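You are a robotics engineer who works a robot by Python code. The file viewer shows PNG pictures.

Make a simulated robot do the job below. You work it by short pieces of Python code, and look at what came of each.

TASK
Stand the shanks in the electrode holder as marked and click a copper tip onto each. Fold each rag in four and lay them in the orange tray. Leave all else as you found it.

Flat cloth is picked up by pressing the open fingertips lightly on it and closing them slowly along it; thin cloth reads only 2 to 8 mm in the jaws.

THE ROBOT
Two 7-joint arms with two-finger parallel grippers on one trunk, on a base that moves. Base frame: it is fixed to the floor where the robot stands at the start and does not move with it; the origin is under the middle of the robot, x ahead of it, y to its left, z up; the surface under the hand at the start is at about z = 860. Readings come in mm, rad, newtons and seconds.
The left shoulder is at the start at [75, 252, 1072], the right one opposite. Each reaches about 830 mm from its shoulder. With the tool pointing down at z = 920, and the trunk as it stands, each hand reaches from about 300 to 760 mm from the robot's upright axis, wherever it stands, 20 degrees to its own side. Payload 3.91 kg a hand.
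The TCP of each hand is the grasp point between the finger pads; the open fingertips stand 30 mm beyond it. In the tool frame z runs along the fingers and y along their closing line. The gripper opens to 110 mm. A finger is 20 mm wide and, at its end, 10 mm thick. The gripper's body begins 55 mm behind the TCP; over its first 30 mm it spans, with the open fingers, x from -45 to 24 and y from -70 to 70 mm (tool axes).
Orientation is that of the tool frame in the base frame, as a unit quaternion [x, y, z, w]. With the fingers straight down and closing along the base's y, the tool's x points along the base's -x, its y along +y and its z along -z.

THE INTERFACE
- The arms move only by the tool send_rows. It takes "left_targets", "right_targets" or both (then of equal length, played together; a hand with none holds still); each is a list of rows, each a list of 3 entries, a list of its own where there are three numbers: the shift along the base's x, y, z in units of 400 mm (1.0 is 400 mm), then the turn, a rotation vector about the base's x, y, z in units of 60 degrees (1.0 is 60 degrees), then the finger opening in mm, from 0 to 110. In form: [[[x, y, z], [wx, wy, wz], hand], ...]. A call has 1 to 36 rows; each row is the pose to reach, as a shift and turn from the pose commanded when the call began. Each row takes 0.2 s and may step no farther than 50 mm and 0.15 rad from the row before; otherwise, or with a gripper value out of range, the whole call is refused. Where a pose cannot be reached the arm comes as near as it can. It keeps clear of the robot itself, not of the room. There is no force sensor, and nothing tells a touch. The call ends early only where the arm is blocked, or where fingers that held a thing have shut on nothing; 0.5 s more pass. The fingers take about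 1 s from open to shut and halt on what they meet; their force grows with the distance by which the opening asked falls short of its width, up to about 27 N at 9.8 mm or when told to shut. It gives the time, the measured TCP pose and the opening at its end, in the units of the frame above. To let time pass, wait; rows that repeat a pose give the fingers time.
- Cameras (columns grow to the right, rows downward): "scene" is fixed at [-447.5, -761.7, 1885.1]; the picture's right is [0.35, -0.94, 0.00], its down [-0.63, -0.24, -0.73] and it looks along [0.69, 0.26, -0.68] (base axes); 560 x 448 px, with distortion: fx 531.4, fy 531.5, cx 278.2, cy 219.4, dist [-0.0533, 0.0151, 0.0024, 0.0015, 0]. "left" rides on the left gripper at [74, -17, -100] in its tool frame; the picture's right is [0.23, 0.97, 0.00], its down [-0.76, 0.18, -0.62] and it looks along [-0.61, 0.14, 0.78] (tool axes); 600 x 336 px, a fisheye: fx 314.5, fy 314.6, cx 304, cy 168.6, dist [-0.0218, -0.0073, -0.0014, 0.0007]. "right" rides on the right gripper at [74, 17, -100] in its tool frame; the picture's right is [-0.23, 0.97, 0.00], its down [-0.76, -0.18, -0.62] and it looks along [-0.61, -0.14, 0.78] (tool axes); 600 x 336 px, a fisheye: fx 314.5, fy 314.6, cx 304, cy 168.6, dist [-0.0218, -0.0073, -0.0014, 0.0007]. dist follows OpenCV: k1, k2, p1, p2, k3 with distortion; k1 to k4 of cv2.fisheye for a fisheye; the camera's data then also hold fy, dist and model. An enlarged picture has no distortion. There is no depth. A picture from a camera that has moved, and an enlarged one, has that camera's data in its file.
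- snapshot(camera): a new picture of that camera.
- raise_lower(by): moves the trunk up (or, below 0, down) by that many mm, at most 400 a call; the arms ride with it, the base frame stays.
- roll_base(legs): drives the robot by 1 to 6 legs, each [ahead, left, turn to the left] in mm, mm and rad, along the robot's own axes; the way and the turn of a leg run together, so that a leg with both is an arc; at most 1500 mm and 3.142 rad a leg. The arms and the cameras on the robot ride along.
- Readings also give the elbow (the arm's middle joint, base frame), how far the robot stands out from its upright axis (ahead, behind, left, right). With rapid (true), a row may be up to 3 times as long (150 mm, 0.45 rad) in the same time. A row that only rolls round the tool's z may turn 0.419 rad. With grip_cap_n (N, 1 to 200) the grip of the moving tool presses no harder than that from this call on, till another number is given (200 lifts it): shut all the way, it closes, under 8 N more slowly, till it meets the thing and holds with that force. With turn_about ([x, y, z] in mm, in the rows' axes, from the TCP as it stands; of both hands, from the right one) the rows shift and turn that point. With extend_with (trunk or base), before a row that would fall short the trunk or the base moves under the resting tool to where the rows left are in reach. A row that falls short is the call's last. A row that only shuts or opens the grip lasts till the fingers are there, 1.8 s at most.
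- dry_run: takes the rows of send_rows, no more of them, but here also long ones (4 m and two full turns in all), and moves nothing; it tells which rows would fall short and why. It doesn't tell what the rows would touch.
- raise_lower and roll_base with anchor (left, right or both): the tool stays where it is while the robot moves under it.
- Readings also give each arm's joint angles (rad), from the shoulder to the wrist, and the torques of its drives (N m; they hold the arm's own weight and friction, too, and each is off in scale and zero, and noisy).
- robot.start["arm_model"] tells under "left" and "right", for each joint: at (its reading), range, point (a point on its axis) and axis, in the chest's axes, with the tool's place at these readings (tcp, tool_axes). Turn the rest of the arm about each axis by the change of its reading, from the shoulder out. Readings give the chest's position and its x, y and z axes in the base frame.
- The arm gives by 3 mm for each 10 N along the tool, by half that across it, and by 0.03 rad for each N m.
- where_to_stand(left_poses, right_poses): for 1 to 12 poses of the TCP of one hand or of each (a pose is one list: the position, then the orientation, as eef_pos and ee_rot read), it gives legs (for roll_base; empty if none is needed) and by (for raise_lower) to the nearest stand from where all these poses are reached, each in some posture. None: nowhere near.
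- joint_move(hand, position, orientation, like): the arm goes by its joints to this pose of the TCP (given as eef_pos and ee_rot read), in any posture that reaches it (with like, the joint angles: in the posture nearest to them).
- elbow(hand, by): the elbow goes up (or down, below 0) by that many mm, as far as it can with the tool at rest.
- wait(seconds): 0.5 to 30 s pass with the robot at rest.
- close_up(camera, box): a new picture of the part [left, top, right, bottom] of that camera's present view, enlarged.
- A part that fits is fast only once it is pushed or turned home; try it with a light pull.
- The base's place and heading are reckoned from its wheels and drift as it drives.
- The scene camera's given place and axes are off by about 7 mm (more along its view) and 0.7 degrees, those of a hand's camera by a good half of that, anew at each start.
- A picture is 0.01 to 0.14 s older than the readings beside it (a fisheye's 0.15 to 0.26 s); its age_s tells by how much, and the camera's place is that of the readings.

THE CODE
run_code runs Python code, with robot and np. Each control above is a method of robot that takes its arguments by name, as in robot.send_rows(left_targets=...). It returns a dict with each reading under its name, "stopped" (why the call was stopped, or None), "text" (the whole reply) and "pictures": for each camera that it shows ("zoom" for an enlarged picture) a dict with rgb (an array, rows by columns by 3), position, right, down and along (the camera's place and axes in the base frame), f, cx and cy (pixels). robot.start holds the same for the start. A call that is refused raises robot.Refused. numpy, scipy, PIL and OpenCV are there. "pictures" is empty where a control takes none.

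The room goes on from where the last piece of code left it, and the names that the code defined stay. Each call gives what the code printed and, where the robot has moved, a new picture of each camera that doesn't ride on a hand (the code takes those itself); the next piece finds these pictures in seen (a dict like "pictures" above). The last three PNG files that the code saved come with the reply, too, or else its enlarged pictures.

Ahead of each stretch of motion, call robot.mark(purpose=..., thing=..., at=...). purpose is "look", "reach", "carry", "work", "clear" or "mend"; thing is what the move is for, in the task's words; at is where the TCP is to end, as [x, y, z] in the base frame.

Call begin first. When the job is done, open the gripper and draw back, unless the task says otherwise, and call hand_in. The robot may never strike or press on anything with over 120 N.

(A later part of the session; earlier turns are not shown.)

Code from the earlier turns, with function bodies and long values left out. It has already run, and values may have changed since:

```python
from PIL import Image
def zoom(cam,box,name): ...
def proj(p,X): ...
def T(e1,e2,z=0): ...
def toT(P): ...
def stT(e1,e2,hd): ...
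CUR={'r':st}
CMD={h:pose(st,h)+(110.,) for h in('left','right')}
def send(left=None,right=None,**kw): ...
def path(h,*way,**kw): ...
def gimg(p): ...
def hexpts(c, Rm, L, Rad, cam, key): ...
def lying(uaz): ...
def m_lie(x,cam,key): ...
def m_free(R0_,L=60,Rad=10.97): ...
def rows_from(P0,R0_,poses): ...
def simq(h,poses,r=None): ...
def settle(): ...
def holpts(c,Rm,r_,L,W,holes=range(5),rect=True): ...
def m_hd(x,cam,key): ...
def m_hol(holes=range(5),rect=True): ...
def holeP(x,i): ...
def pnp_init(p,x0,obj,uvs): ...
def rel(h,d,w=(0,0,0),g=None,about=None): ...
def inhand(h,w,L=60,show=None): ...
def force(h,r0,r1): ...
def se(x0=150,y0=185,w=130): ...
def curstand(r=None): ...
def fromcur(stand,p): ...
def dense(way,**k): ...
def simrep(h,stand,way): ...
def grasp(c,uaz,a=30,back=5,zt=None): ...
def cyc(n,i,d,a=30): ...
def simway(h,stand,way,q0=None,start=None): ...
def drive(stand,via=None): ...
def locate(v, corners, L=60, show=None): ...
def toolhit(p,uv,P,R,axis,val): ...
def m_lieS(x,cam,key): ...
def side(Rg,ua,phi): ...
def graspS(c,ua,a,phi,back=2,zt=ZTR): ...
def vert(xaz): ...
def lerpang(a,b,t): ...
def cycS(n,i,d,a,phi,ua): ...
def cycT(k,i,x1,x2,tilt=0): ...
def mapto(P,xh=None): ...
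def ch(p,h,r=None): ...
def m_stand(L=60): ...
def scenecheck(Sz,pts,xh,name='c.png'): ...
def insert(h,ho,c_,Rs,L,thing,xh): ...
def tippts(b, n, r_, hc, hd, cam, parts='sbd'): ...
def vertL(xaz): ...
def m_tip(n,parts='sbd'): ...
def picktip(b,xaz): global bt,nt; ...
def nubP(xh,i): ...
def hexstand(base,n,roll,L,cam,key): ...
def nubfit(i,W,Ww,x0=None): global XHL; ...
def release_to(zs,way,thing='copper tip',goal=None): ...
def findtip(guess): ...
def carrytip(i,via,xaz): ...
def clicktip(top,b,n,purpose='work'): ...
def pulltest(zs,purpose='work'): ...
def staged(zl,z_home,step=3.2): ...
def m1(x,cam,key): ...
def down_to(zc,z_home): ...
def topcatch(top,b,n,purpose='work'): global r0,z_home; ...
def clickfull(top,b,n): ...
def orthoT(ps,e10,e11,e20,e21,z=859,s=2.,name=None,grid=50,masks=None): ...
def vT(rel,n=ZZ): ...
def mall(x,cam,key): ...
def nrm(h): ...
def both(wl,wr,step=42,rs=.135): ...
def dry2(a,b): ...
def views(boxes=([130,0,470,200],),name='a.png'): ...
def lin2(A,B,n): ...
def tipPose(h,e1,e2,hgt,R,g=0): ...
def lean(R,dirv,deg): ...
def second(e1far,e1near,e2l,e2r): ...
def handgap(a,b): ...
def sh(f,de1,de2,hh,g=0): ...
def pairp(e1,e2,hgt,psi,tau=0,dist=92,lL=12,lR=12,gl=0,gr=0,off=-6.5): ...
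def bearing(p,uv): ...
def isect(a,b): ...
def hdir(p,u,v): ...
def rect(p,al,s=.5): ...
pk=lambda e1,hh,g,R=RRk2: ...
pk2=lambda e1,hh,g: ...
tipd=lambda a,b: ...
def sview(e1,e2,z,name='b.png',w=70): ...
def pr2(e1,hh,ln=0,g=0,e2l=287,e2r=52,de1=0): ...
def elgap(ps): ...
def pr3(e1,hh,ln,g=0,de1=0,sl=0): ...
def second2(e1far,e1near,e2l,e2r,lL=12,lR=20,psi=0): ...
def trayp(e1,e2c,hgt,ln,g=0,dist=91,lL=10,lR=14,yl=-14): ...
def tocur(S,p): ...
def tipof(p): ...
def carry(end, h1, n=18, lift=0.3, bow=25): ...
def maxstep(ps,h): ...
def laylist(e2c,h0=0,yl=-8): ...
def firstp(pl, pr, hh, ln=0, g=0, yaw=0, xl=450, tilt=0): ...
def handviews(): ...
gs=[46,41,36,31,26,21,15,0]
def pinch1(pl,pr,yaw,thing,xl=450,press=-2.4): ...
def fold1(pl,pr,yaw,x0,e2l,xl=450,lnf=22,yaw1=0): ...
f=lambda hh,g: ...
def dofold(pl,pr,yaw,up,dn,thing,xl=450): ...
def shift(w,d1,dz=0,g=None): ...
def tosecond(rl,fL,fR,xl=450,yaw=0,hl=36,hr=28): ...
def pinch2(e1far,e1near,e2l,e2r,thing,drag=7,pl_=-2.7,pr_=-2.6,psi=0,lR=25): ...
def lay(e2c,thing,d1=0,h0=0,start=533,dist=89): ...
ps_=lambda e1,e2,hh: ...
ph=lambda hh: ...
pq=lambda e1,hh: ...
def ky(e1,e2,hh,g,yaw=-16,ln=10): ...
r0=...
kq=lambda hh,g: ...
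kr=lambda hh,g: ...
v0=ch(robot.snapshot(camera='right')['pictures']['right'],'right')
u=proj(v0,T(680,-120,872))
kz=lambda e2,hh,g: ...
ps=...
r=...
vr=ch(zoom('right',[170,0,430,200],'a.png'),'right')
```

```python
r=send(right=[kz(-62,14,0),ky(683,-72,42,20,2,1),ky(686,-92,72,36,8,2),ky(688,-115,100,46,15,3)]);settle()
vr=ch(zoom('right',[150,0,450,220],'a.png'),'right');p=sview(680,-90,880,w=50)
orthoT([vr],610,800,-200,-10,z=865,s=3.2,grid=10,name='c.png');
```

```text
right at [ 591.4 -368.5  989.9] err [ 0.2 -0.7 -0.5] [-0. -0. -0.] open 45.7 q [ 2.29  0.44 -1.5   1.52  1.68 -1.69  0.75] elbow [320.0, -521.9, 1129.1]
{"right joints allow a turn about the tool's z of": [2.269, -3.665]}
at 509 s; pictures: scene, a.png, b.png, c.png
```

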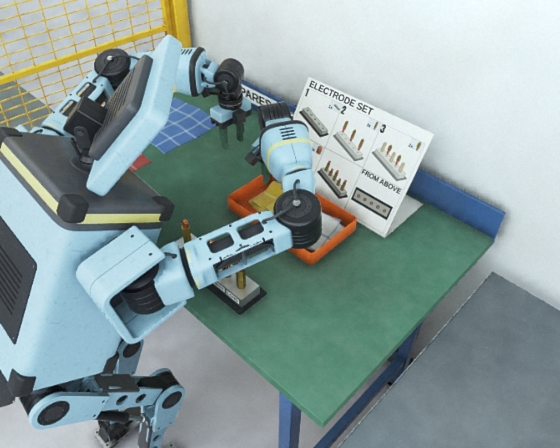

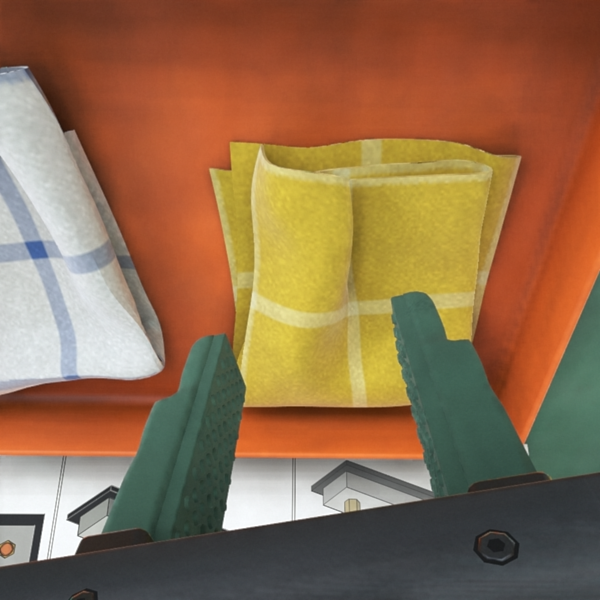

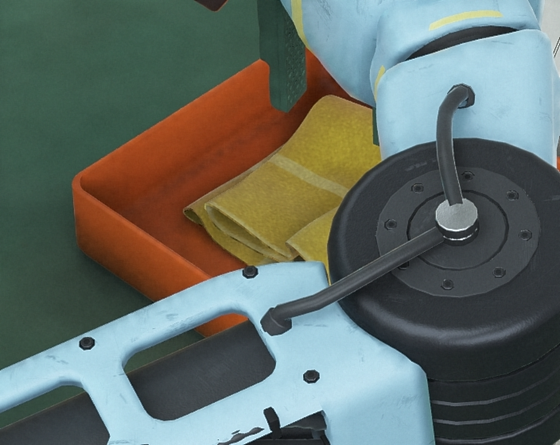

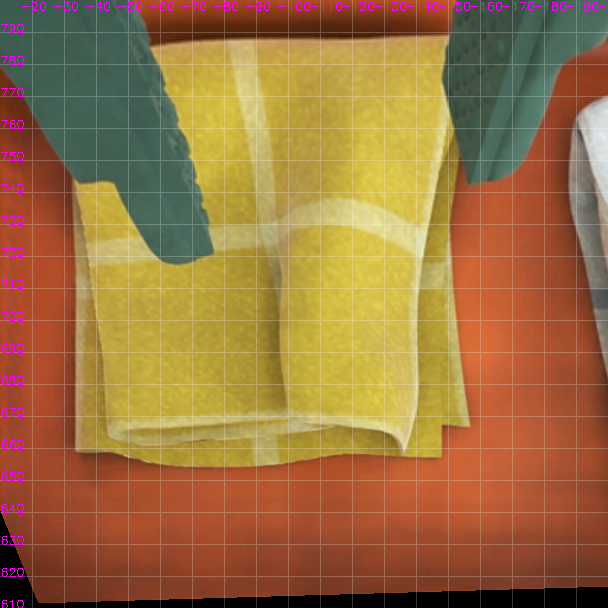

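```python
def fence(e1): return 697+0.12*(967-e1)
q0={'left':[2.45,.23,-2.1,1.17,-1.05,1.26,2.31],'right':[2.11,.26,-1.53,1.16,1.55,-1.61,-.65]}
def test(pl,pr,yaw,sd,xl=450):
    S=stT(*sd);W=[firstp(pl,pr,h,0,0,yaw,xl) for h in (105,0,140)];o=[]
    for i,h in enumerate(('left','right')): o.append(simway(h,S,[w[i] for w in W],q0=q0[h],start=W[0][i]))
    L,R_=o;print(sd,'L err',L[:,7].max().round(1),'q4',L[:,3].min().round(2),'marg',L[:,-1].min().round(2),'elbow',L[-1,8:11].round(),'fence gap',(fence(L[:,8])-L[:,9]).min().round(),'| R err',R_[:,7].max().round(1),'q4',R_[:,3].min().round(2),'marg',R_[:,-1].min().round(2),'self',R_[:,-2].min().round())
for sd in [(-110,330,0),(-110,300,5),(-100,260,10),(-80,300,5),(-80,250,12),(-120,360,0)]: test((478,568),(466,366),-3.4,sd)
print()
for sd in [(170,300,0),(170,300,5),(170,260,8),(190,270,6),(160,330,0),(190,240,12)]: test((766,563),(766,361),0,sd)
```

```text
(-110, 330, 0) L err 0.0 q4 1.36 marg 0.24 elbow [ 220.  732. 1227.] fence gap 44.0 | R err 0.1 q4 0.95 marg 0.2 self 132.0
(-110, 300, 5) L err 0.0 q4 1.24 marg 0.29 elbow [ 204.  704. 1221.] fence gap 72.0 | R err 0.0 q4 1.0 marg 0.2 self 140.0
(-100, 260, 10) L err 0.0 q4 1.15 marg 0.33 elbow [ 191.  674. 1215.] fence gap 101.0 | R err 0.0 q4 1.06 marg 0.19 self 145.0
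(-80, 300, 5) L err 0.0 q4 1.4 marg 0.24 elbow [ 216.  725. 1230.] fence gap 52.0 | R err 0.0 q4 1.17 marg 0.19 self 147.0
(-80, 250, 12) L err 0.0 q4 1.21 marg 0.31 elbow [ 192.  677. 1219.] fence gap 98.0 | R err 0.0 q4 1.18 marg 0.19 self 153.0
(-120, 360, 0) L err 0.0 q4 1.3 marg 0.27 elbow [ 224.  738. 1227.] fence gap 39.0 | R err 0.0 q4 0.99 marg 0.19 self 142.0

(170, 300, 0) L err 0.1 q4 1.32 marg 0.25 elbow [ 498.  710. 1224.] fence gap 32.0 | R err 0.1 q4 0.64 marg 0.18 self 112.0
(170, 300, 5) L err 0.0 q4 1.19 marg 0.31 elbow [ 490.  695. 1220.] fence gap 46.0 | R err 0.1 q4 0.88 marg 0.2 self 136.0
(170, 260, 8) L err 0.0 q4 1.09 marg 0.34 elbow [ 477.  663. 1212.] fence gap 77.0 | R err 0.1 q4 0.8 marg 0.2 self 130.0
(190, 270, 6) L err 0.0 q4 1.27 marg 0.28 elbow [ 489.  692. 1223.] fence gap 50.0 | R err 0.1 q4 0.92 marg 0.2 self 132.0
(160, 330, 0) L err 0.0 q4 1.26 marg 0.27 elbow [ 501.  716. 1223.] fence gap 25.0 | R err 0.2 q4 0.72 marg 0.2 self 122.0
(190, 240, 12) L err 0.0 q4 1.09 marg 0.34 elbow [ 474.  654. 1213.] fence gap 86.0 | R err 0.0 q4 1.0 marg 0.19 self 144.0
at 509 s; pictures: none, as the robot has not moved
```

```python
for sd in [(-110,200,16),(-90,180,18),(-70,160,22),(-50,150,25),(-100,220,14)]: test((478,568),(466,366),-3.4,sd)
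print()
for sd in [(170,200,15),(180,170,19),(170,180,17),(190,160,22),(160,210,13)]: test((766,563),(766,361),0,sd)
```

```text
(-110, 200, 16) L err 0.1 q4 0.79 marg 0.39 elbow [ 174.  598. 1192.] fence gap 171.0 | R err 0.1 q4 0.91 marg 0.2 self 139.0
(-90, 180, 18) L err 0.0 q4 0.86 marg 0.4 elbow [ 174.  596. 1196.] fence gap 174.0 | R err 0.0 q4 0.99 marg 0.2 self 142.0
(-70, 160, 22) L err 0.0 q4 0.83 marg 0.4 elbow [ 173.  581. 1194.] fence gap 188.0 | R err 0.0 q4 1.12 marg 0.19 self 153.0
(-50, 150, 25) L err 0.0 q4 0.86 marg 0.4 elbow [ 173.  579. 1196.] fence gap 191.0 | R err 0.0 q4 1.24 marg 0.19 self 162.0
(-100, 220, 14) L err 0.0 q4 0.99 marg 0.38 elbow [ 179.  634. 1205.] fence gap 139.0 | R err 0.0 q4 1.0 marg 0.2 self 143.0

(170, 200, 15) L err 0.1 q4 0.77 marg 0.39 elbow [ 462.  592. 1191.] fence gap 142.0 | R err 0.1 q4 0.75 marg 0.2 self 131.0
(180, 170, 19) L err 0.2 q4 0.59 marg 0.35 elbow [ 462.  554. 1178.] fence gap 175.0 | R err 0.1 q4 0.81 marg 0.2 self 137.0
(170, 180, 17) L err 0.2 q4 0.61 marg 0.35 elbow [ 462.  561. 1180.] fence gap 168.0 | R err 0.1 q4 0.71 marg 0.2 self 129.0
(190, 160, 22) L err 0.4 q4 0.49 marg 0.32 elbow [ 464.  535. 1171.] fence gap 189.0 | R err 0.0 q4 0.94 marg 0.19 self 148.0
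(160, 210, 13) L err 0.1 q4 0.77 marg 0.39 elbow [ 463.  598. 1191.] fence gap 137.0 | R err 0.2 q4 0.63 marg 0.2 self 122.0
at 509 s; pictures: none, as the robot has not moved
```

```python
S_B=stT(168,200,15)
hov=[tocur(S_B,p) for p in firstp((762,563),(762,361),108,0,46,yaw=0)]
print([toT(tipof(p)).round() for p in hov])
a,b=both([hov[0]],[hov[1]],step=36,rs=.14);t=dry2(a,b);print(len(a),handgap(a,b),t)
if t.startswith('every'):
    robot.mark(purpose='reach',thing='blue rag',at=[float(x) for x in firstp((762,563),(762,361),0)[1][0]])
    r=send(left=a,right=b)
    r=drive(S_B);settle();stand=curstand()
    vl,vr=handviews()
    p=sview(700,-160,880,w=60)
    im=np.hstack([orthoT([v],600,940,300,640,z=z,s=1.8) for v,z in ((vl,856),(vr,858.5))]);Image.fromarray(im).save('c.png')
    Image.fromarray(np.hstack([vl['rgb'],vr['rgb']])).save('a.png');print(toT(np.array(r['left_elbow'])))
```

```text
[array([821., 176., 966.]), array([754., -15., 968.])]
8 [104, 101, 105, 110, 112, 112, 108, 109] every row is in reach
left at [ 824.8 -150.7  995.8] err [-1.2 -0.8 -0.2] [ 0. -0.  0.] open 46.4 q [ 2.4   0.28 -1.83  0.83 -1.26  1.64  1.83] elbow [631.9, 86.0, 1159.0]
right at [ 691.5 -300.3  996.7] err [-0.1 -0.  -1.2] [-0.  0. -0.] open 45.7 q [ 2.28 -0.02 -1.48  0.84  1.64 -1.75 -0.43] elbow [404.1, -394.1, 1132.0]
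{"left joints allow a turn about the tool's z of": [4.712, -1.222], "right joints allow a turn about the tool's z of": [3.491, -2.443]}
legs [[ 43.81 166.67   0.34]] stopped None now [227.6 121.   -7.3] wanted [231.4 121.1  -7.4] {} [730.0, 310.0, 390.0, 310.0] [287.1, 114.0, 1086.5]
[ 462.71  607.6  1160.  ]
at 514 s; pictures: scene, b.png, c.png, a.png
```

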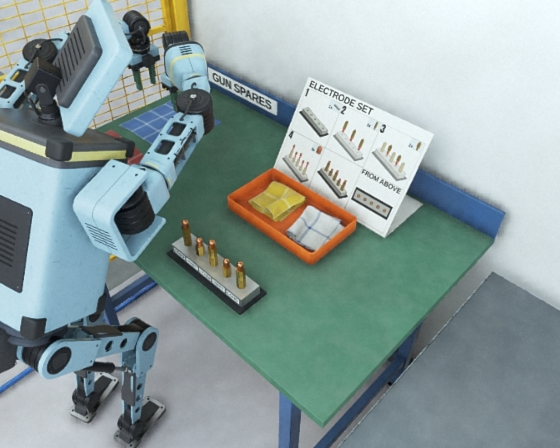

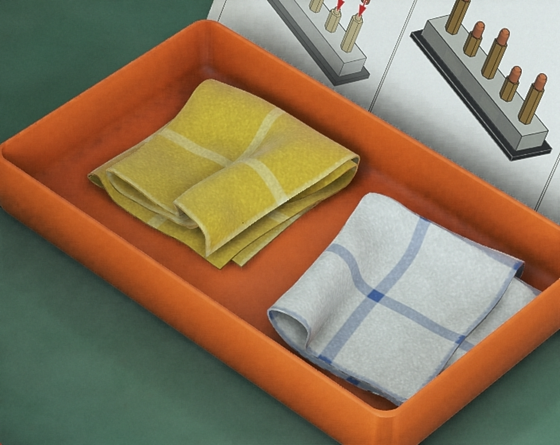

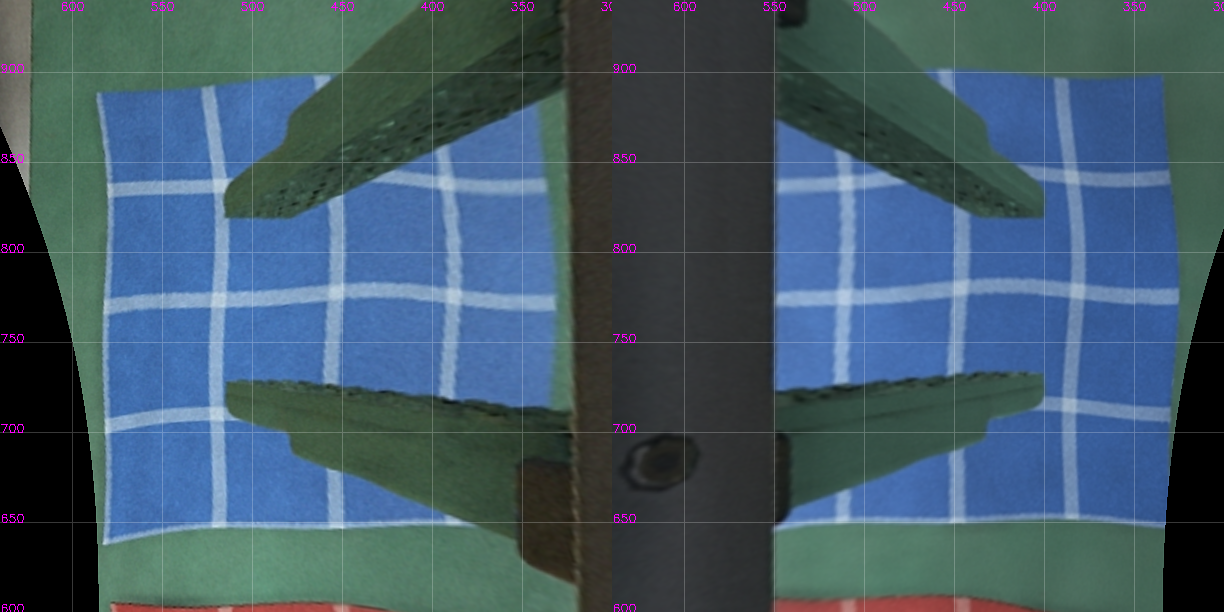

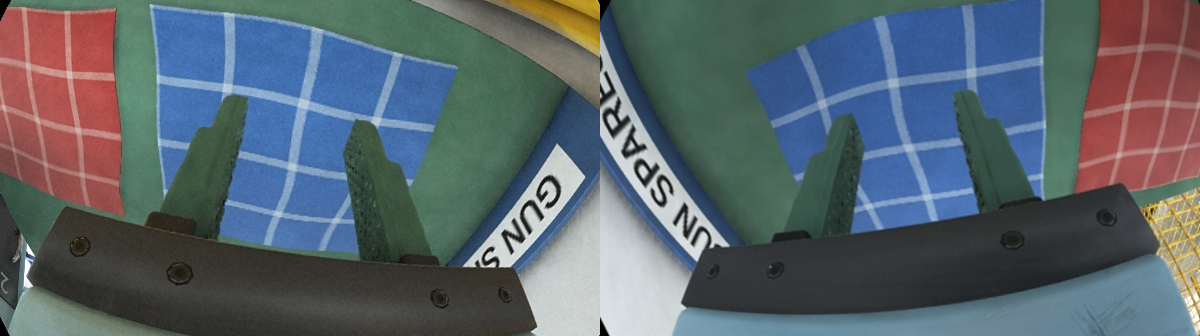

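```python
pl,pr=(760.5,557),(767,351)
for x0,e2l,y1 in [(632,372,0),(632,385,6),(636,400,10)]:
    up,dn,rl=fold1(pl,pr,1.9,x0,e2l,yaw1=y1);W=up+dn+rl[2:]
    c_,s_=np.cos(np.radians(y1)),np.sin(np.radians(y1));cm=e2l-99.5
    fL,fR=second2(x0+115*c_,x0+14*c_,cm+115*s_,cm+14*s_-6.5,12,25,y1)
    a,b,wl,wr=tosecond(rl,fL,fR,yaw=y1);print(x0,e2l,y1)
    for i,(h,w2) in enumerate((('left',wl),('right',wr))):
        o=simway(h,stand,[firstp(pl,pr,0,yaw=1.9)[i]]+[w[i] for w in W]+w2[2:]+[(fL,fR)[i](0,0),(fL,fR)[i](100,0)])
        print(h,'err',o[:,7].max().round(1),'q4',o[:,3].min().round(2),'marg',o[:,-1].round(2),'self',o[:,-2].min().round(),'fence',(fence(o[:,8])-o[:,9]).min().round())
```

```text
632 372 0
left err 113.8 q4 0.08 marg [0.55 0.44 0.37 0.4  0.41 0.43 0.41 0.28 0.18 0.05 0.05 0.05 0.05 0.05 0.05 0.05] self 99.0 fence 136.0
right err 0.1 q4 0.93 marg [0.41 0.31 0.22 0.19 0.19 0.22 0.22 0.2  0.17 0.19 0.22 0.31 0.33 0.31 0.34 0.24] self 77.0 fence 658.0
632 385 6
left err 104.8 q4 0.08 marg [0.55 0.45 0.37 0.41 0.38 0.34 0.43 0.31 0.09 0.05 0.05 0.05 0.05 0.05 0.05 0.05] self 80.0 fence 128.0
right err 0.1 q4 0.93 marg [0.41 0.31 0.22 0.19 0.19 0.22 0.21 0.18 0.14 0.17 0.21 0.32 0.36 0.35 0.38 0.28] self 78.0 fence 658.0
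636 400 10
left err 6.0 q4 0.24 marg [0.55 0.45 0.37 0.41 0.33 0.29 0.44 0.33 0.13 0.24 0.37 0.31 0.24 0.1  0.11 0.05] self 99.0 fence 123.0
right err 0.1 q4 0.93 marg [0.41 0.31 0.22 0.19 0.19 0.22 0.2  0.17 0.12 0.16 0.21 0.34 0.38 0.39 0.42 0.31] self 82.0 fence 658.0
at 514 s; pictures: none, as the robot has not moved
```

```python
def pinch1(pl,pr,yaw,thing,xl=450,pL=-4.0,pR=-2.7):
    f=lambda hh,g: firstp(pl,pr,hh,0,g,yaw,xl,tilt=.15)
    robot.mark(purpose='reach',thing=thing,at=[float(x) for x in f(0,0)[1][0]])
    a,b=both([f(14,46)[0]],[f(14,46)[1]],step=32);r0=CUR['r']
    r=send(left=a+[f(3,46)[0],f(pL,46)[0]]+[f(pL,g)[0] for g in gs],right=b+[f(4,46)[1],f(pR,46)[1]]+[f(pR,g)[1] for g in gs]);print(force('left',r0,r)[0],force('right',r0,r)[0])
    return r
r=pinch1(pl,pr,1.9,'blue rag')
vl,vr=views(([60,0,560,240],),'a.png')
im=np.hstack([orthoT([v],640,900,e_,e_+140,z=z,s=2.6,grid=20) for v,z,e_ in ((vl,856,470),(vr,858.5,300))]);Image.fromarray(im).save('c.png')
```

```text
left at [915.4 226.8 887.1] err [-0.2  1.1  3.1] [-0.  0. -0.] open 6.1 q [ 2.25  0.33 -1.86  0.94 -1.32  1.46  1.92] elbow [666.9, 400.9, 1106.8]
right at [842.1  35.2 890.3] err [-1.   2.2  3.1] [ 0.01 -0.01  0.  ] open 6.8 q [ 2.12  0.04 -1.55  0.95  1.56 -1.59 -0.43] elbow [606.0, -162.0, 1074.9]
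{"left joints allow a turn about the tool's z of": [4.887, -1.047], "right joints allow a turn about the tool's z of": [3.316, -2.443]}
[ 1.18 -0.62 -5.26] [-0.1  -1.18 -4.56]
at 523 s; pictures: scene, a.png, c.png
```

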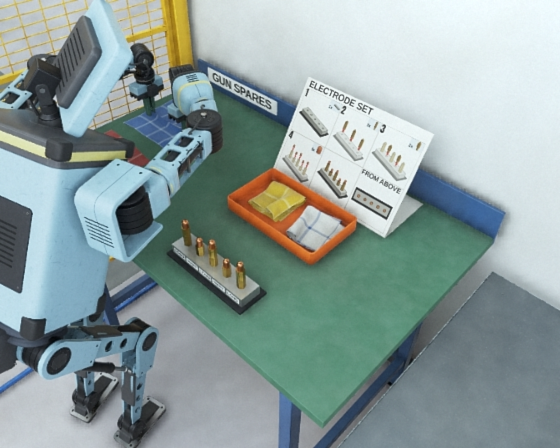

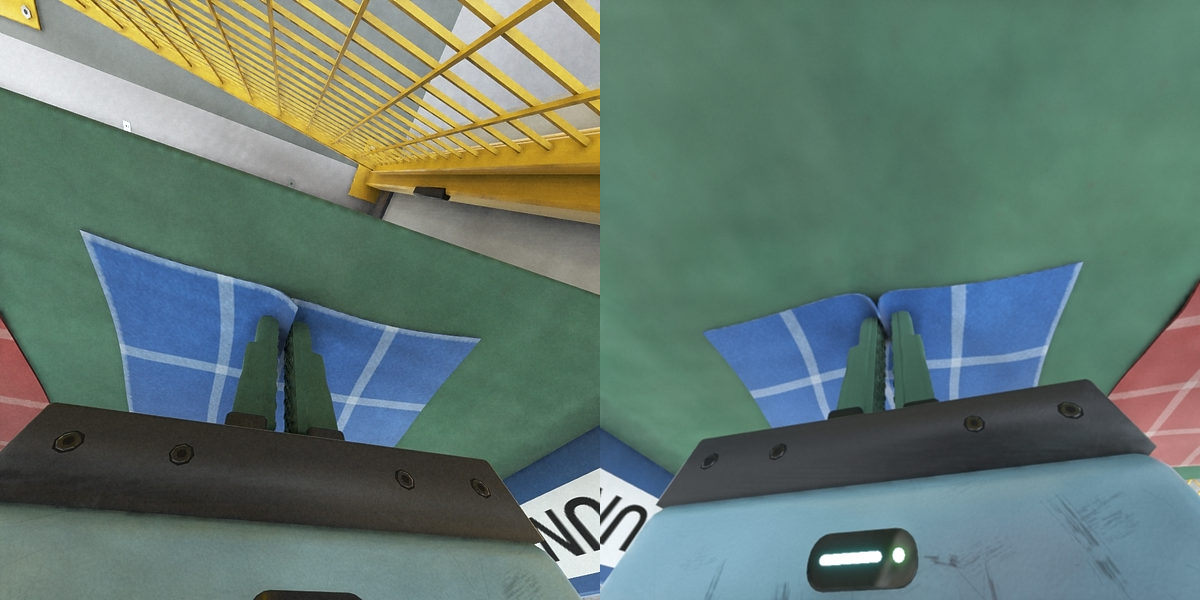

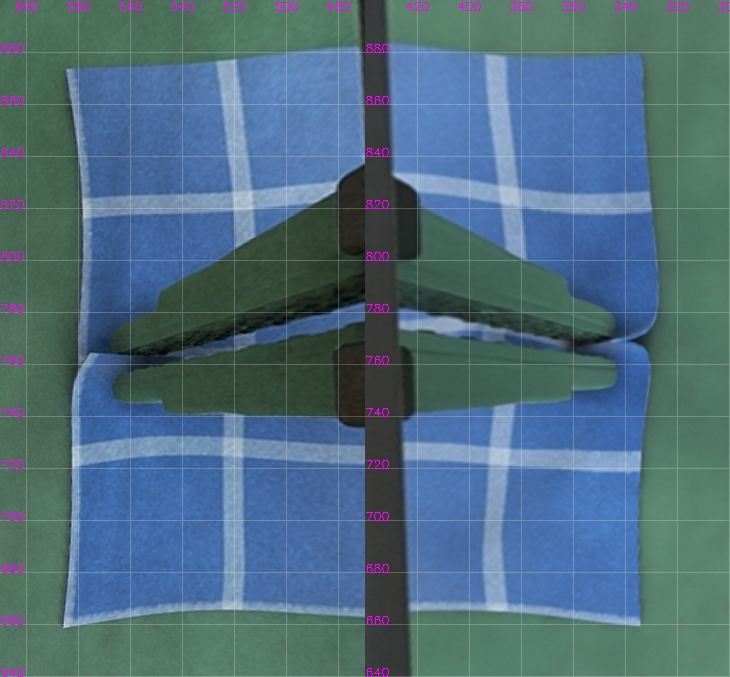

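```python
def carry_fold(pl,pr,yaw,S,thing,x0=596,e2l=269,via=None,n=14,hc=138,xc=604):
    D=np.linalg.norm(np.array(pl)-np.array(pr)-[0,6.5])
    end=[tocur(S,p) for p in firstp((xc,e2l),(xc,e2l-D-6.5),hc)]
    s=firstp(pl,pr,6,0,0,yaw);keep=dict(CMD);CMD['left'],CMD['right']=s
    a,b=carry(end,0,n=n,lift=.34);CMD.update(keep);a=[s[0]]+a;b=[s[1]]+b
    t=dry2(a,b);o=simway('left',curstand(),a);gap=(fence(o[:,8])-o[:,9]).min();print(t,maxstep(a,'left'),maxstep(b,'right'),'fence',gap.round(),tipd(a,b))
    if not t.startswith('every') or gap<112: return None
    robot.mark(purpose='work',thing=thing,at=[float(x) for x in firstp((x0+110,e2l),(x0+110,e2l-D-6.5),13)[1][0]])
    r=send(left=a,right=b)
    if min(r['left_opening'],r['right_opening'])<1: return None
    r=drive(S,via)
    up,dn,rl=fold1((x0,e2l),(x0,e2l-D-6.5),0,x0,e2l)
    a,b=both([w[0] for w in dn],[w[1] for w in dn],step=22,rs=.11);t=dry2(a,b);print(t,[toT(tipof(CMD[h])).round() for h in CMD])
    if t.startswith('every'): send(left=a,right=b)
    return dn,rl
S_Y=stT(142,164,-2)
res=carry_fold(pl,pr,1.9,S_Y,'blue rag');settle();stand=curstand()
vl,vr=views(([70,0,330,240],[280,0,540,240]),'a.png')
im=np.hstack([orthoT([v],560,700,a_,a_+200,z=z,s=3.5,grid=10) for v,z,a_ in ((vl,857,110),(vr,859,20))]);Image.fromarray(im).save('c.png')
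p=sview(650,170,870,w=60)
```

```text
every row is in reach (32, 0.024) (29, 0.024) fence 90.0 [200, 200, 200, 200, 200, 200, 200, 200, 200, 200, 200, 200, 200, 200, 200]
at 523 s; pictures: scene, a.png, c.png, b.png
```

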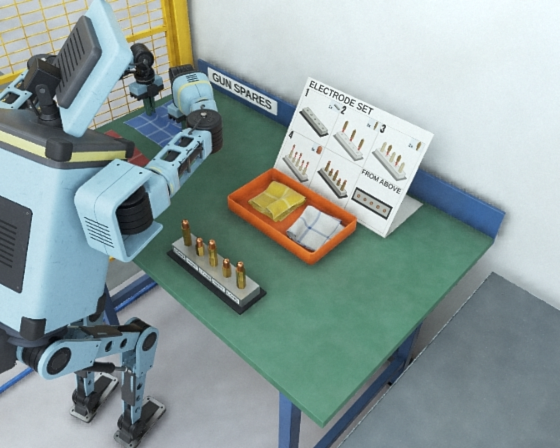

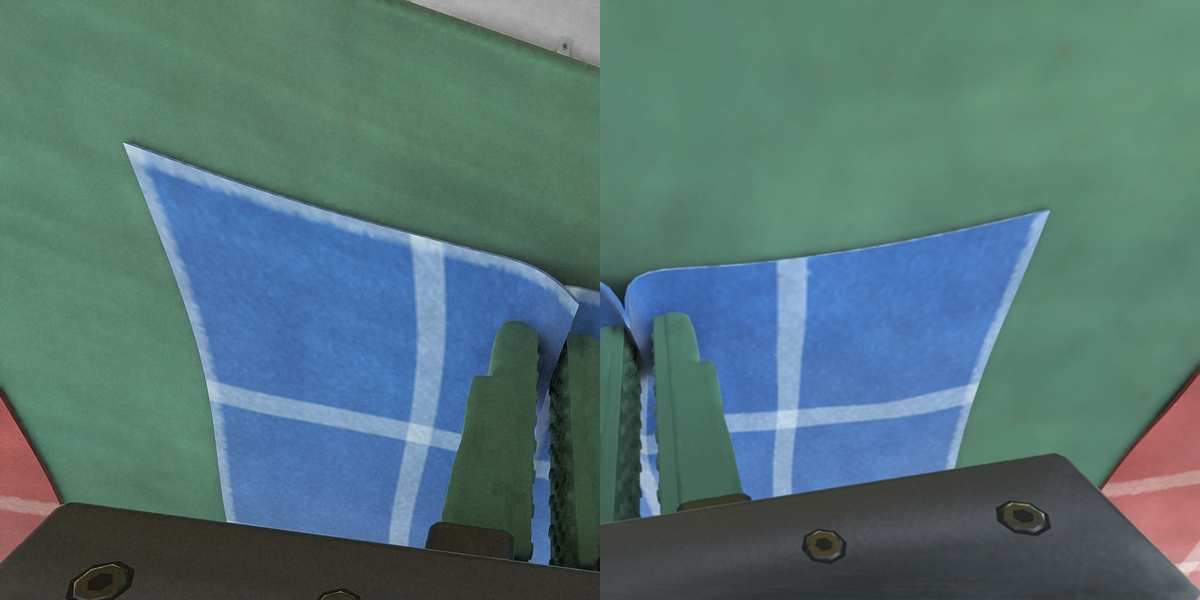

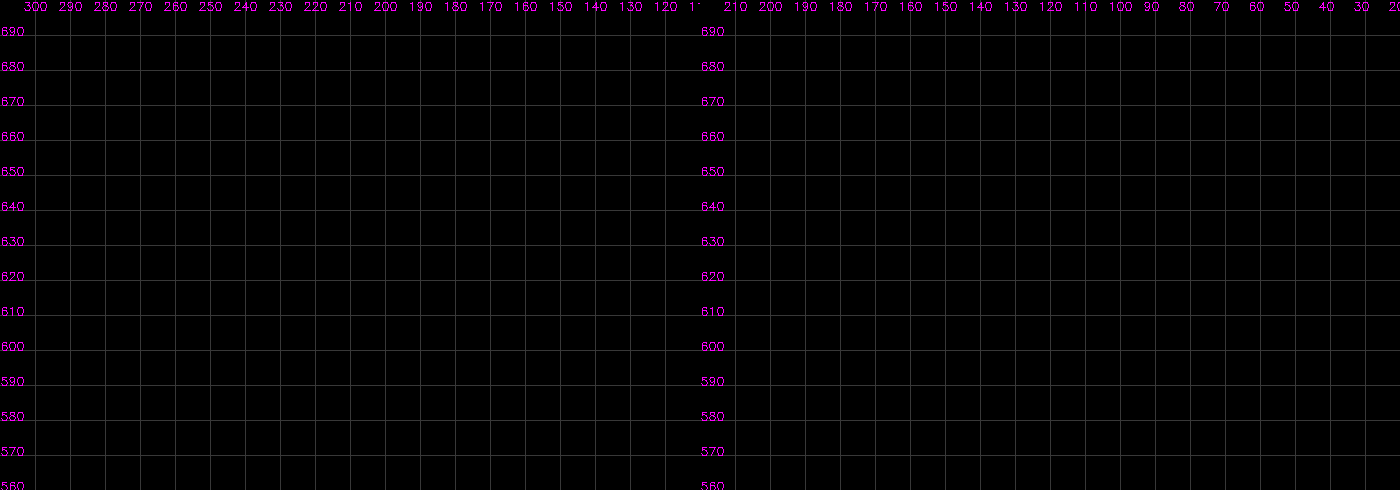

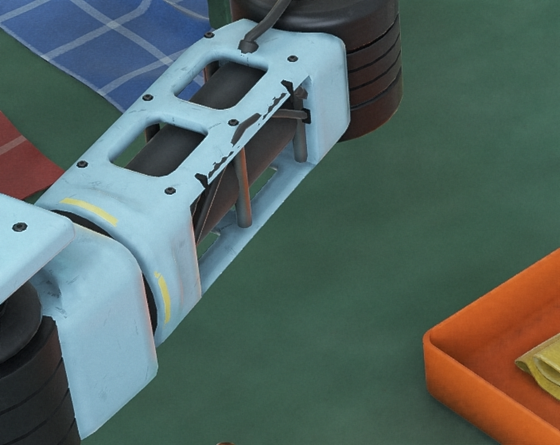

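```python
def carry_fold(pl,pr,yaw,S,thing,x0=596,e2l=269,via=None,n=8,hc=140,xc=765,e2c_l=330,yc=-9,mingap=118):
    D=np.linalg.norm(np.array(pl)-np.array(pr)-[0,6.5]);v=np.array([-np.sin(np.radians(yc)),np.cos(np.radians(yc))])
    end=[tocur(S,p) for p in firstp((xc,e2c_l),np.array([xc,e2c_l-6.5])-v*D,hc,yaw=yc)]
    s=firstp(pl,pr,6,0,0,yaw);keep=dict(CMD);CMD['left'],CMD['right']=s
    a,b=carry(end,0,n=n,lift=.6);CMD.update(keep);a=[s[0]]+a;b=[s[1]]+b
    t=dry2(a,b);o=simway('left',curstand(),a);gap=(fence(o[:,8])-o[:,9]).min();print(t,maxstep(a,'left'),maxstep(b,'right'),'fence',gap.round(),[toT(tipof(p)).round() for p in end])
    if not t.startswith('every') or gap<mingap: return None
    robot.mark(purpose='work',thing=thing,at=[float(x) for x in firstp((x0+110,e2l),(x0+110,e2l-D-6.5),13)[1][0]])
    r=send(left=a,right=b)
    if min(r['left_opening'],r['right_opening'])<1: return None
    r=drive(S,via)
    tl,tr=[toT(tipof(CMD[h]))[:2] for h in ('left','right')];d=tl-tr-[0,6.5];y=np.degrees(np.arctan2(-d[0],d[1]))
    up,dn,rl=fold1(tl,tl-[0,6.5]-d/np.linalg.norm(d)*D,y,x0,e2l)
    W=up[2:]+dn;a,b=both([w[0] for w in W],[w[1] for w in W],step=21,rs=.11);t=dry2(a,b);print(t,tl.round(),tr.round(),y.round(1),tipd(a,b))
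    if t.startswith('every'): send(left=a,right=b)
    return dn,rl
res=carry_fold(pl,pr,1.9,S_Y,'blue rag',xc=782,e2c_l=305,yc=-12)
if res:
    settle();stand=curstand()
    vl,vr=views(([70,0,330,240],[280,0,540,240]),'a.png')
    im=np.hstack([orthoT([v],560,700,a_,a_+200,z=z,s=3.5,grid=10) for v,z,a_ in ((vl,857,110),(vr,859,20))]);Image.fromarray(im).save('c.png')
    p=sview(650,170,870,w=60)
```

```text
every row is in reach (29, 0.009) (29, 0.009) fence 135.0 [array([735., 522., 998.]), array([ 754.,  317., 1000.])]
left at [ 878.7  204.4 1028.2] err [0.4 1.6 0.2] [-0.  0.  0.] open 2.5 q [ 2.47  0.34 -1.78  1.04 -1.24  1.67  2.08] elbow [651.1, 406.1, 1181.1]
right at [ 818.     6.9 1029.7] err [-0.2  0.9 -0.2] [-0. -0. -0.] open 2.2 q [ 2.31  0.13 -1.43  1.06  1.66 -1.81 -0.44] elbow [595.0, -191.0, 1145.0]
{"left joints allow a turn about the tool's z of": [5.061, -0.873], "right joints allow a turn about the tool's z of": [3.491, -2.443]}
legs [[-26.35 -32.21  -0.3 ]] stopped None now [198.2  97.2 -23.5] wanted [193.7  97.7 -24.4] {} [690.0, 310.0, 410.0, 340.0] [249.5, 76.8, 1086.7]
every row is in reach [780. 317.] [740. 113.] -11.4 [201, 201, 202, 203, 203, 204, 205, 205, 204, 201, 200, 200, 200, 200, 200, 200, 200, 200]
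left at [765.2 -25.  898.7] err [-0.6 -0.7  0. ] [-0. -0. -0.] open 2.5 q [ 2.24  0.25 -1.84  1.04 -1.07  1.72  2.35] elbow [688.0, 217.1, 1109.9]
right at [ 687.7 -214.5  900.5] err [ 0.2  0.1 -0.1] [ 0.   -0.01 -0.  ] open 2.2 q [ 2.1   0.18 -1.52  0.96  1.8  -1.87 -0.77] elbow [456.1, -323.1, 1070.8]
{"left joints allow a turn about the tool's z of": [5.411, -0.698], "right joints allow a turn about the tool's z of": [3.84, -2.094]}
at 534 s; pictures: scene, a.png, c.png, b.png
```

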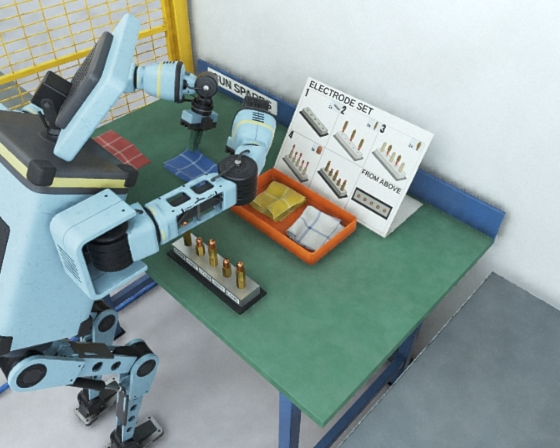

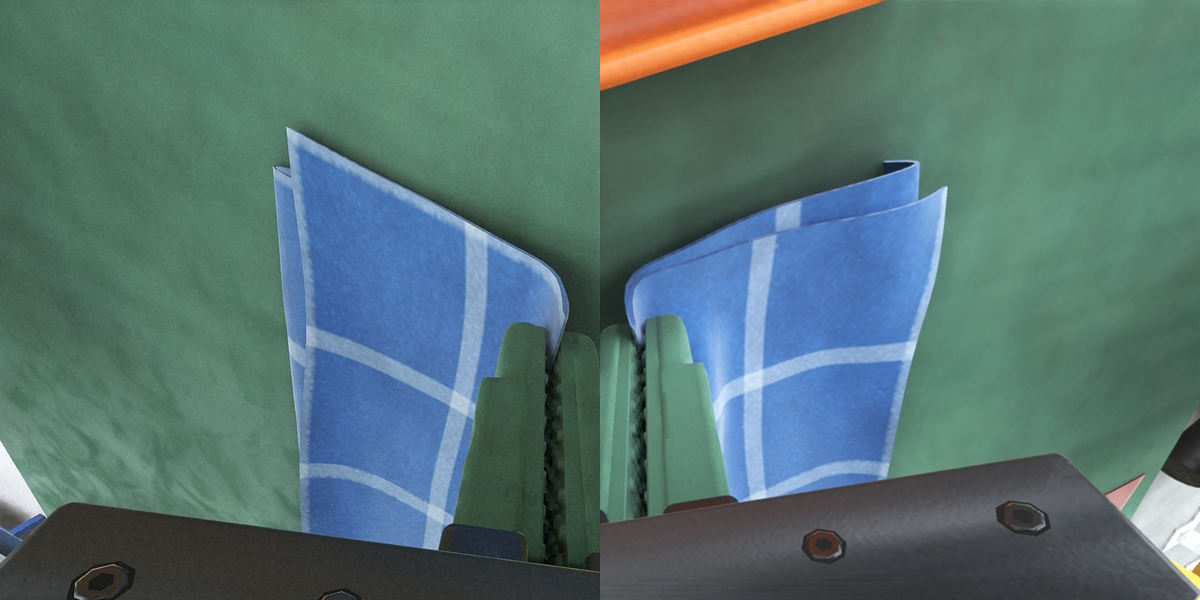

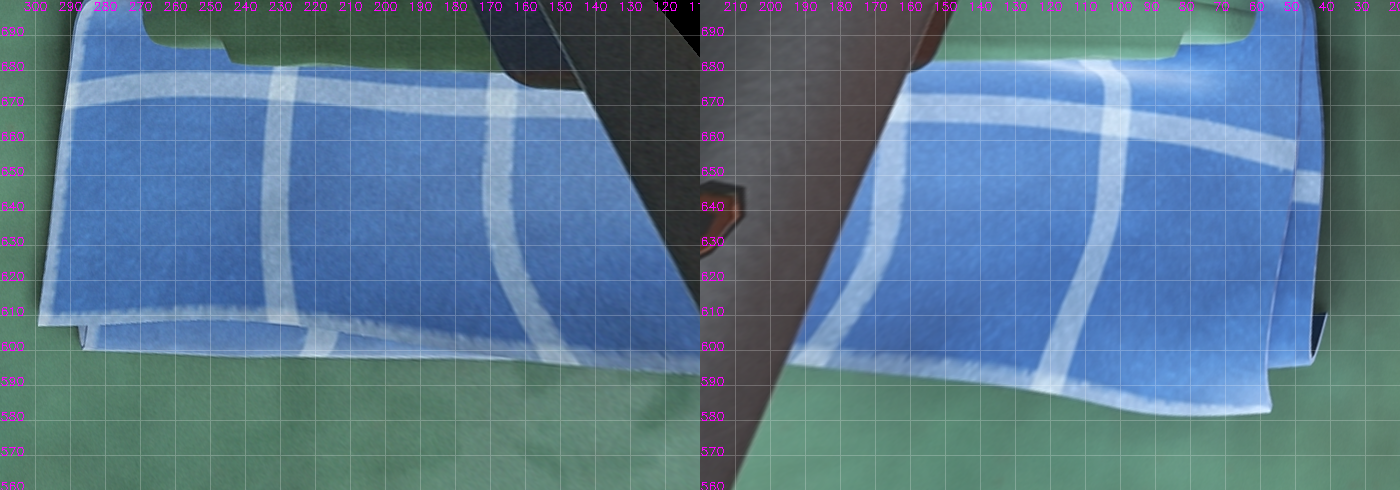

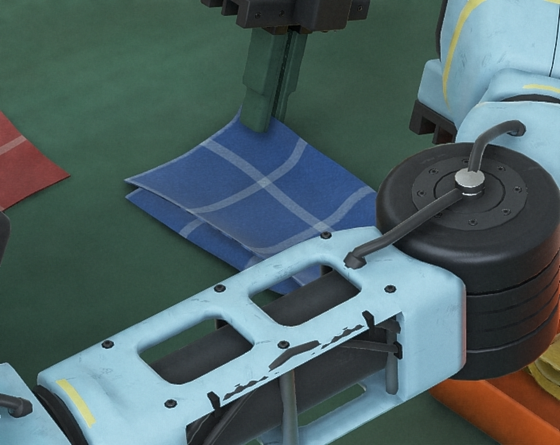

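```python
dn,rl=res
D=199.6
fp=lambda e1,hh,ln,g=0: firstp((e1,269),(e1,269-D-6.5),hh,ln,g)
W=[fp(714,13,20),fp(722,12,18),fp(730,12,16),fp(737,12,15)]
t=dry2([w[0] for w in W],[w[1] for w in W]);print(t)
robot.mark(purpose='mend',thing='blue rag',at=[float(x) for x in W[-1][1][0]])
r=send(left=[w[0] for w in W],right=[w[1] for w in W]);settle()
vl,vr=views(([70,0,330,240],[280,0,540,240]),'a.png')
im=np.hstack([orthoT([v],580,720,a_,a_+200,z=z,s=3.5,grid=10) for v,z,a_ in ((vl,857,110),(vr,859,20))]);Image.fromarray(im).save('c.png')
p=sview(650,170,870,w=60)
```

```text
every row is in reach
left at [790.3 -35.7 899.3] err [-1.  -1.   0.4] [ 0.  0. -0.] open 2.5 q [ 2.25  0.22 -1.84  0.99 -1.14  1.65  2.32] elbow [684.8, 210.1, 1113.9]
right at [ 713.1 -225.   900.7] err [ 0.2  0.  -0.1] [-0. -0. -0.] open 2.2 q [ 2.12  0.16 -1.56  0.9   1.74 -1.78 -0.83] elbow [459.1, -316.1, 1080.1]
{"left joints allow a turn about the tool's z of": [5.236, -0.698], "right joints allow a turn about the tool's z of": [3.84, -2.094]}
at 535 s; pictures: scene, a.png, c.png, b.png
```

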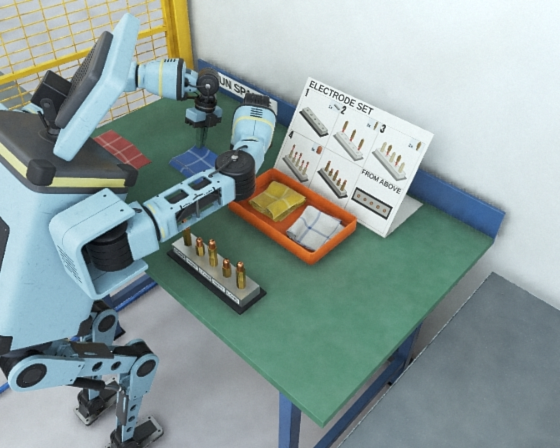

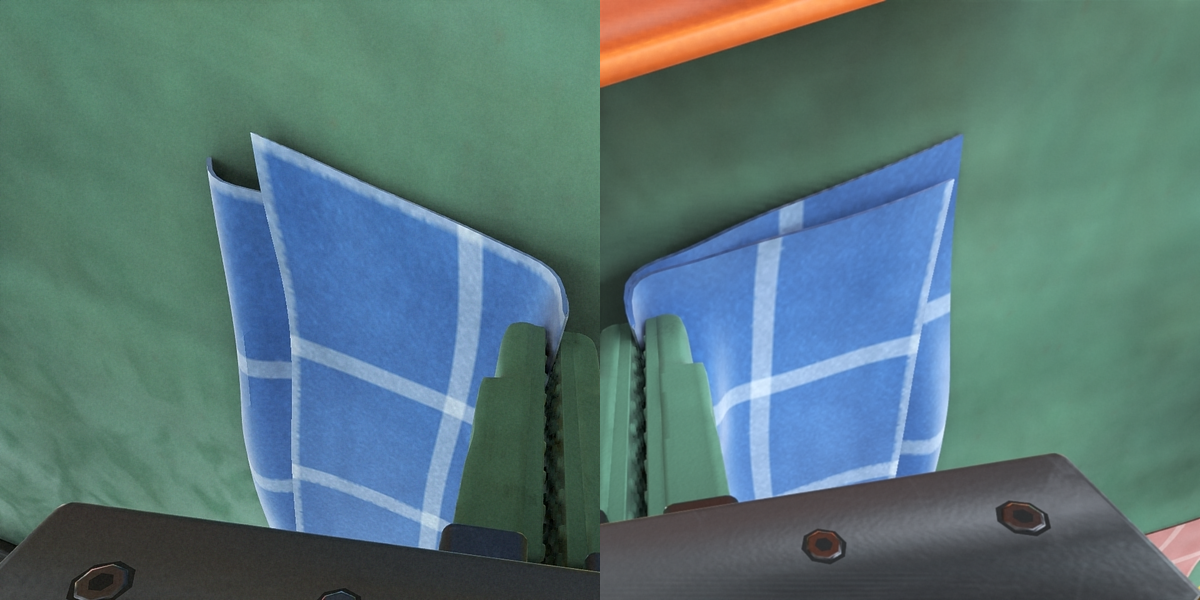

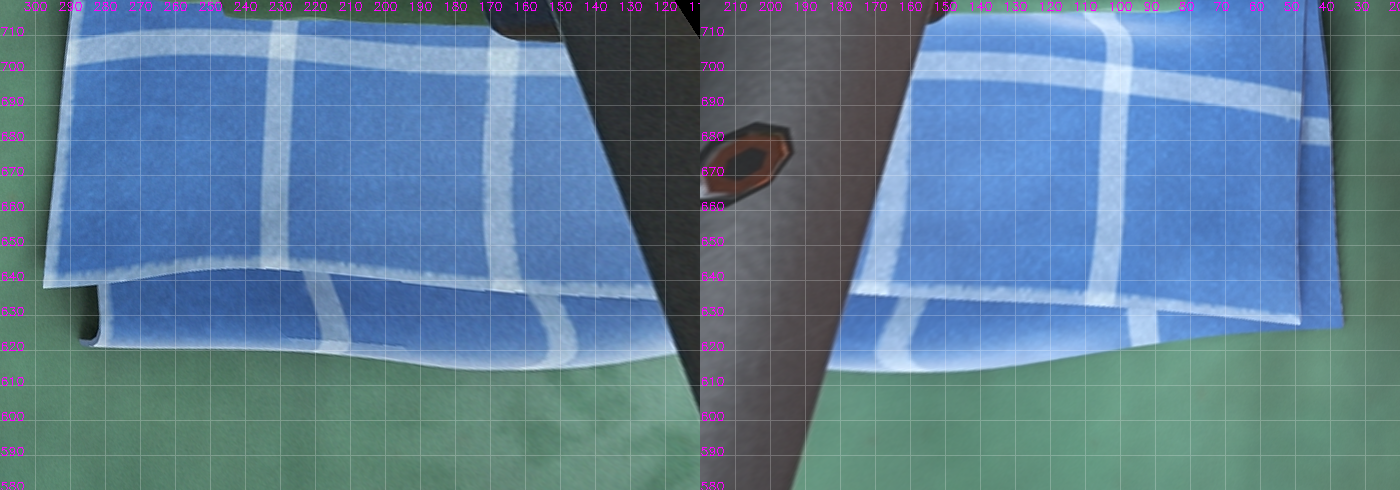

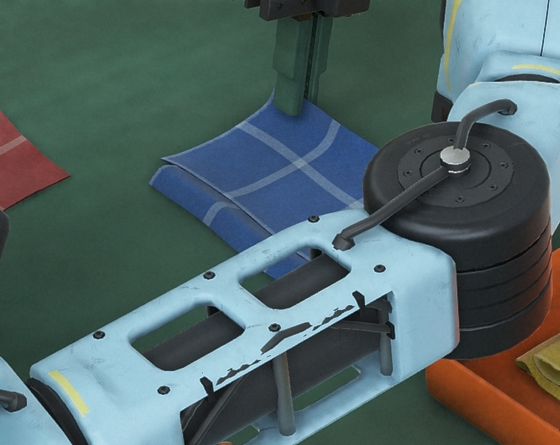

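```python
W=[fp(745,12,13),fp(752,12,11),fp(759,12,10)]
t=dry2([w[0] for w in W],[w[1] for w in W]);print(t)
r=send(left=[w[0] for w in W],right=[w[1] for w in W]);settle()
vl,vr=views(([70,0,330,240],[280,0,540,240]),'a.png')
im=np.hstack([orthoT([v],600,740,a_,a_+200,z=z,s=3.5,grid=10) for v,z,a_ in ((vl,857,110),(vr,859,20))]);Image.fromarray(im).save('c.png')
p=sview(670,170,870,w=60)
```

```text
every row is in reach
left at [809.7 -42.7 899.5] err [ 0.4 -0.6  0. ] [-0.  0. -0.] open 2.5 q [ 2.26  0.21 -1.85  0.96 -1.19  1.59  2.3 ] elbow [684.2, 206.1, 1116.0]
right at [ 730.6 -232.   901.7] err [-0.3  0.4  0.3] [ 0.  0. -0.] open 2.2 q [ 2.13  0.14 -1.56  0.87  1.69 -1.73 -0.86] elbow [462.1, -311.0, 1081.9]
{"left joints allow a turn about the tool's z of": [5.236, -0.698], "right joints allow a turn about the tool's z of": [3.84, -2.094]}
at 538 s; pictures: scene, a.png, c.png, b.png
```

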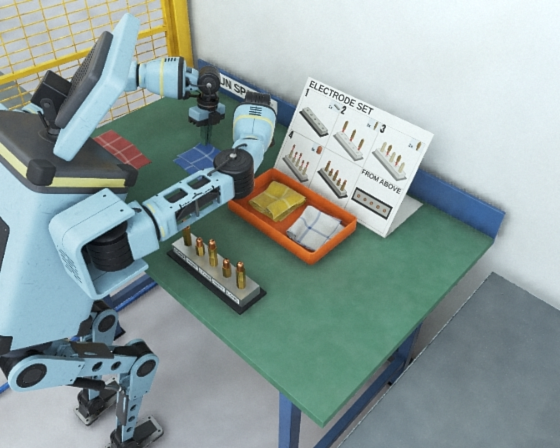

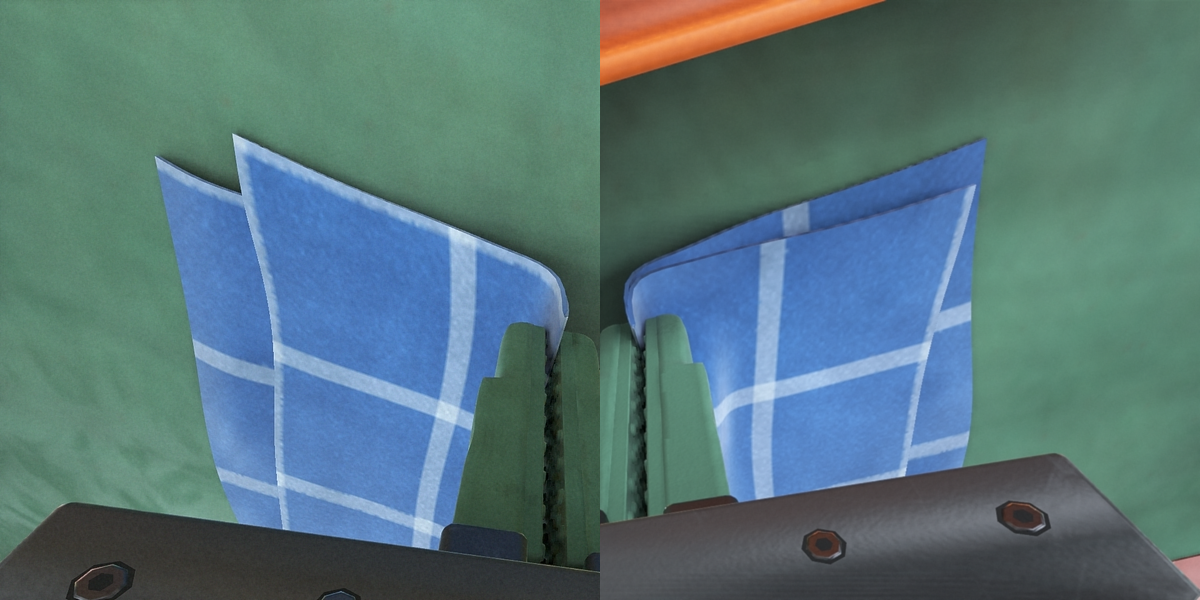

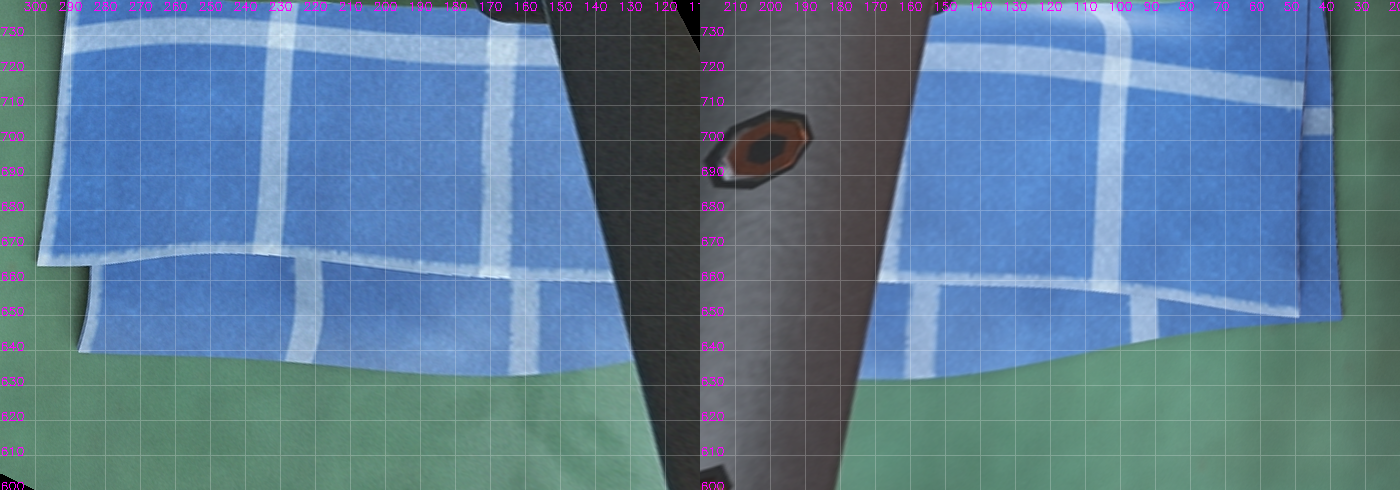

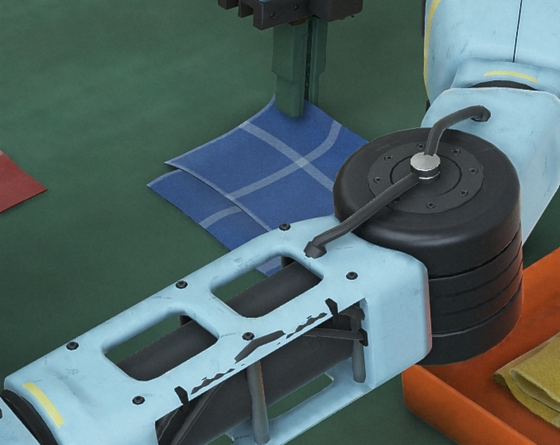

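```python
fq=lambda t,hh,ln,g=0,d=0: firstp((759-17*t+d,268.7),(759-3*t+d,269-D-6.5),hh,ln,g,yaw=4*t)
W=[fq(.5,12,12),fq(1,11,15)]
robot.mark(purpose='work',thing='blue rag',at=[float(x) for x in W[-1][0][0]])
r=send(left=[w[0] for w in W],right=[w[1] for w in W]);settle()
vl,vr=views(([70,0,330,240],[280,0,540,240]),'a.png')
im=np.hstack([orthoT([v],600,740,a_,a_+200,z=z,s=3.5,grid=10) for v,z,a_ in ((vl,857,110),(vr,859,20))]);Image.fromarray(im).save('c.png')
```

```text
left at [796.  -36.8 899.5] err [-0.  -0.4  1.6] [ 0.  0. -0.] open 2.5 q [ 2.25  0.22 -1.84  0.96 -1.14  1.65  2.36] elbow [685.0, 208.2, 1112.8]
right at [ 730.4 -231.7  899.9] err [-0.3  0.1  0.1] [ 0.    0.   -0.01] open 2.2 q [ 2.12  0.06 -1.56  0.7   1.71 -1.81 -1.  ] elbow [472.0, -287.9, 1079.1]
{"left joints allow a turn about the tool's z of": [5.411, -0.698], "right joints allow a turn about the tool's z of": [4.014, -1.92]}
at 539 s; pictures: scene, a.png, c.png
```

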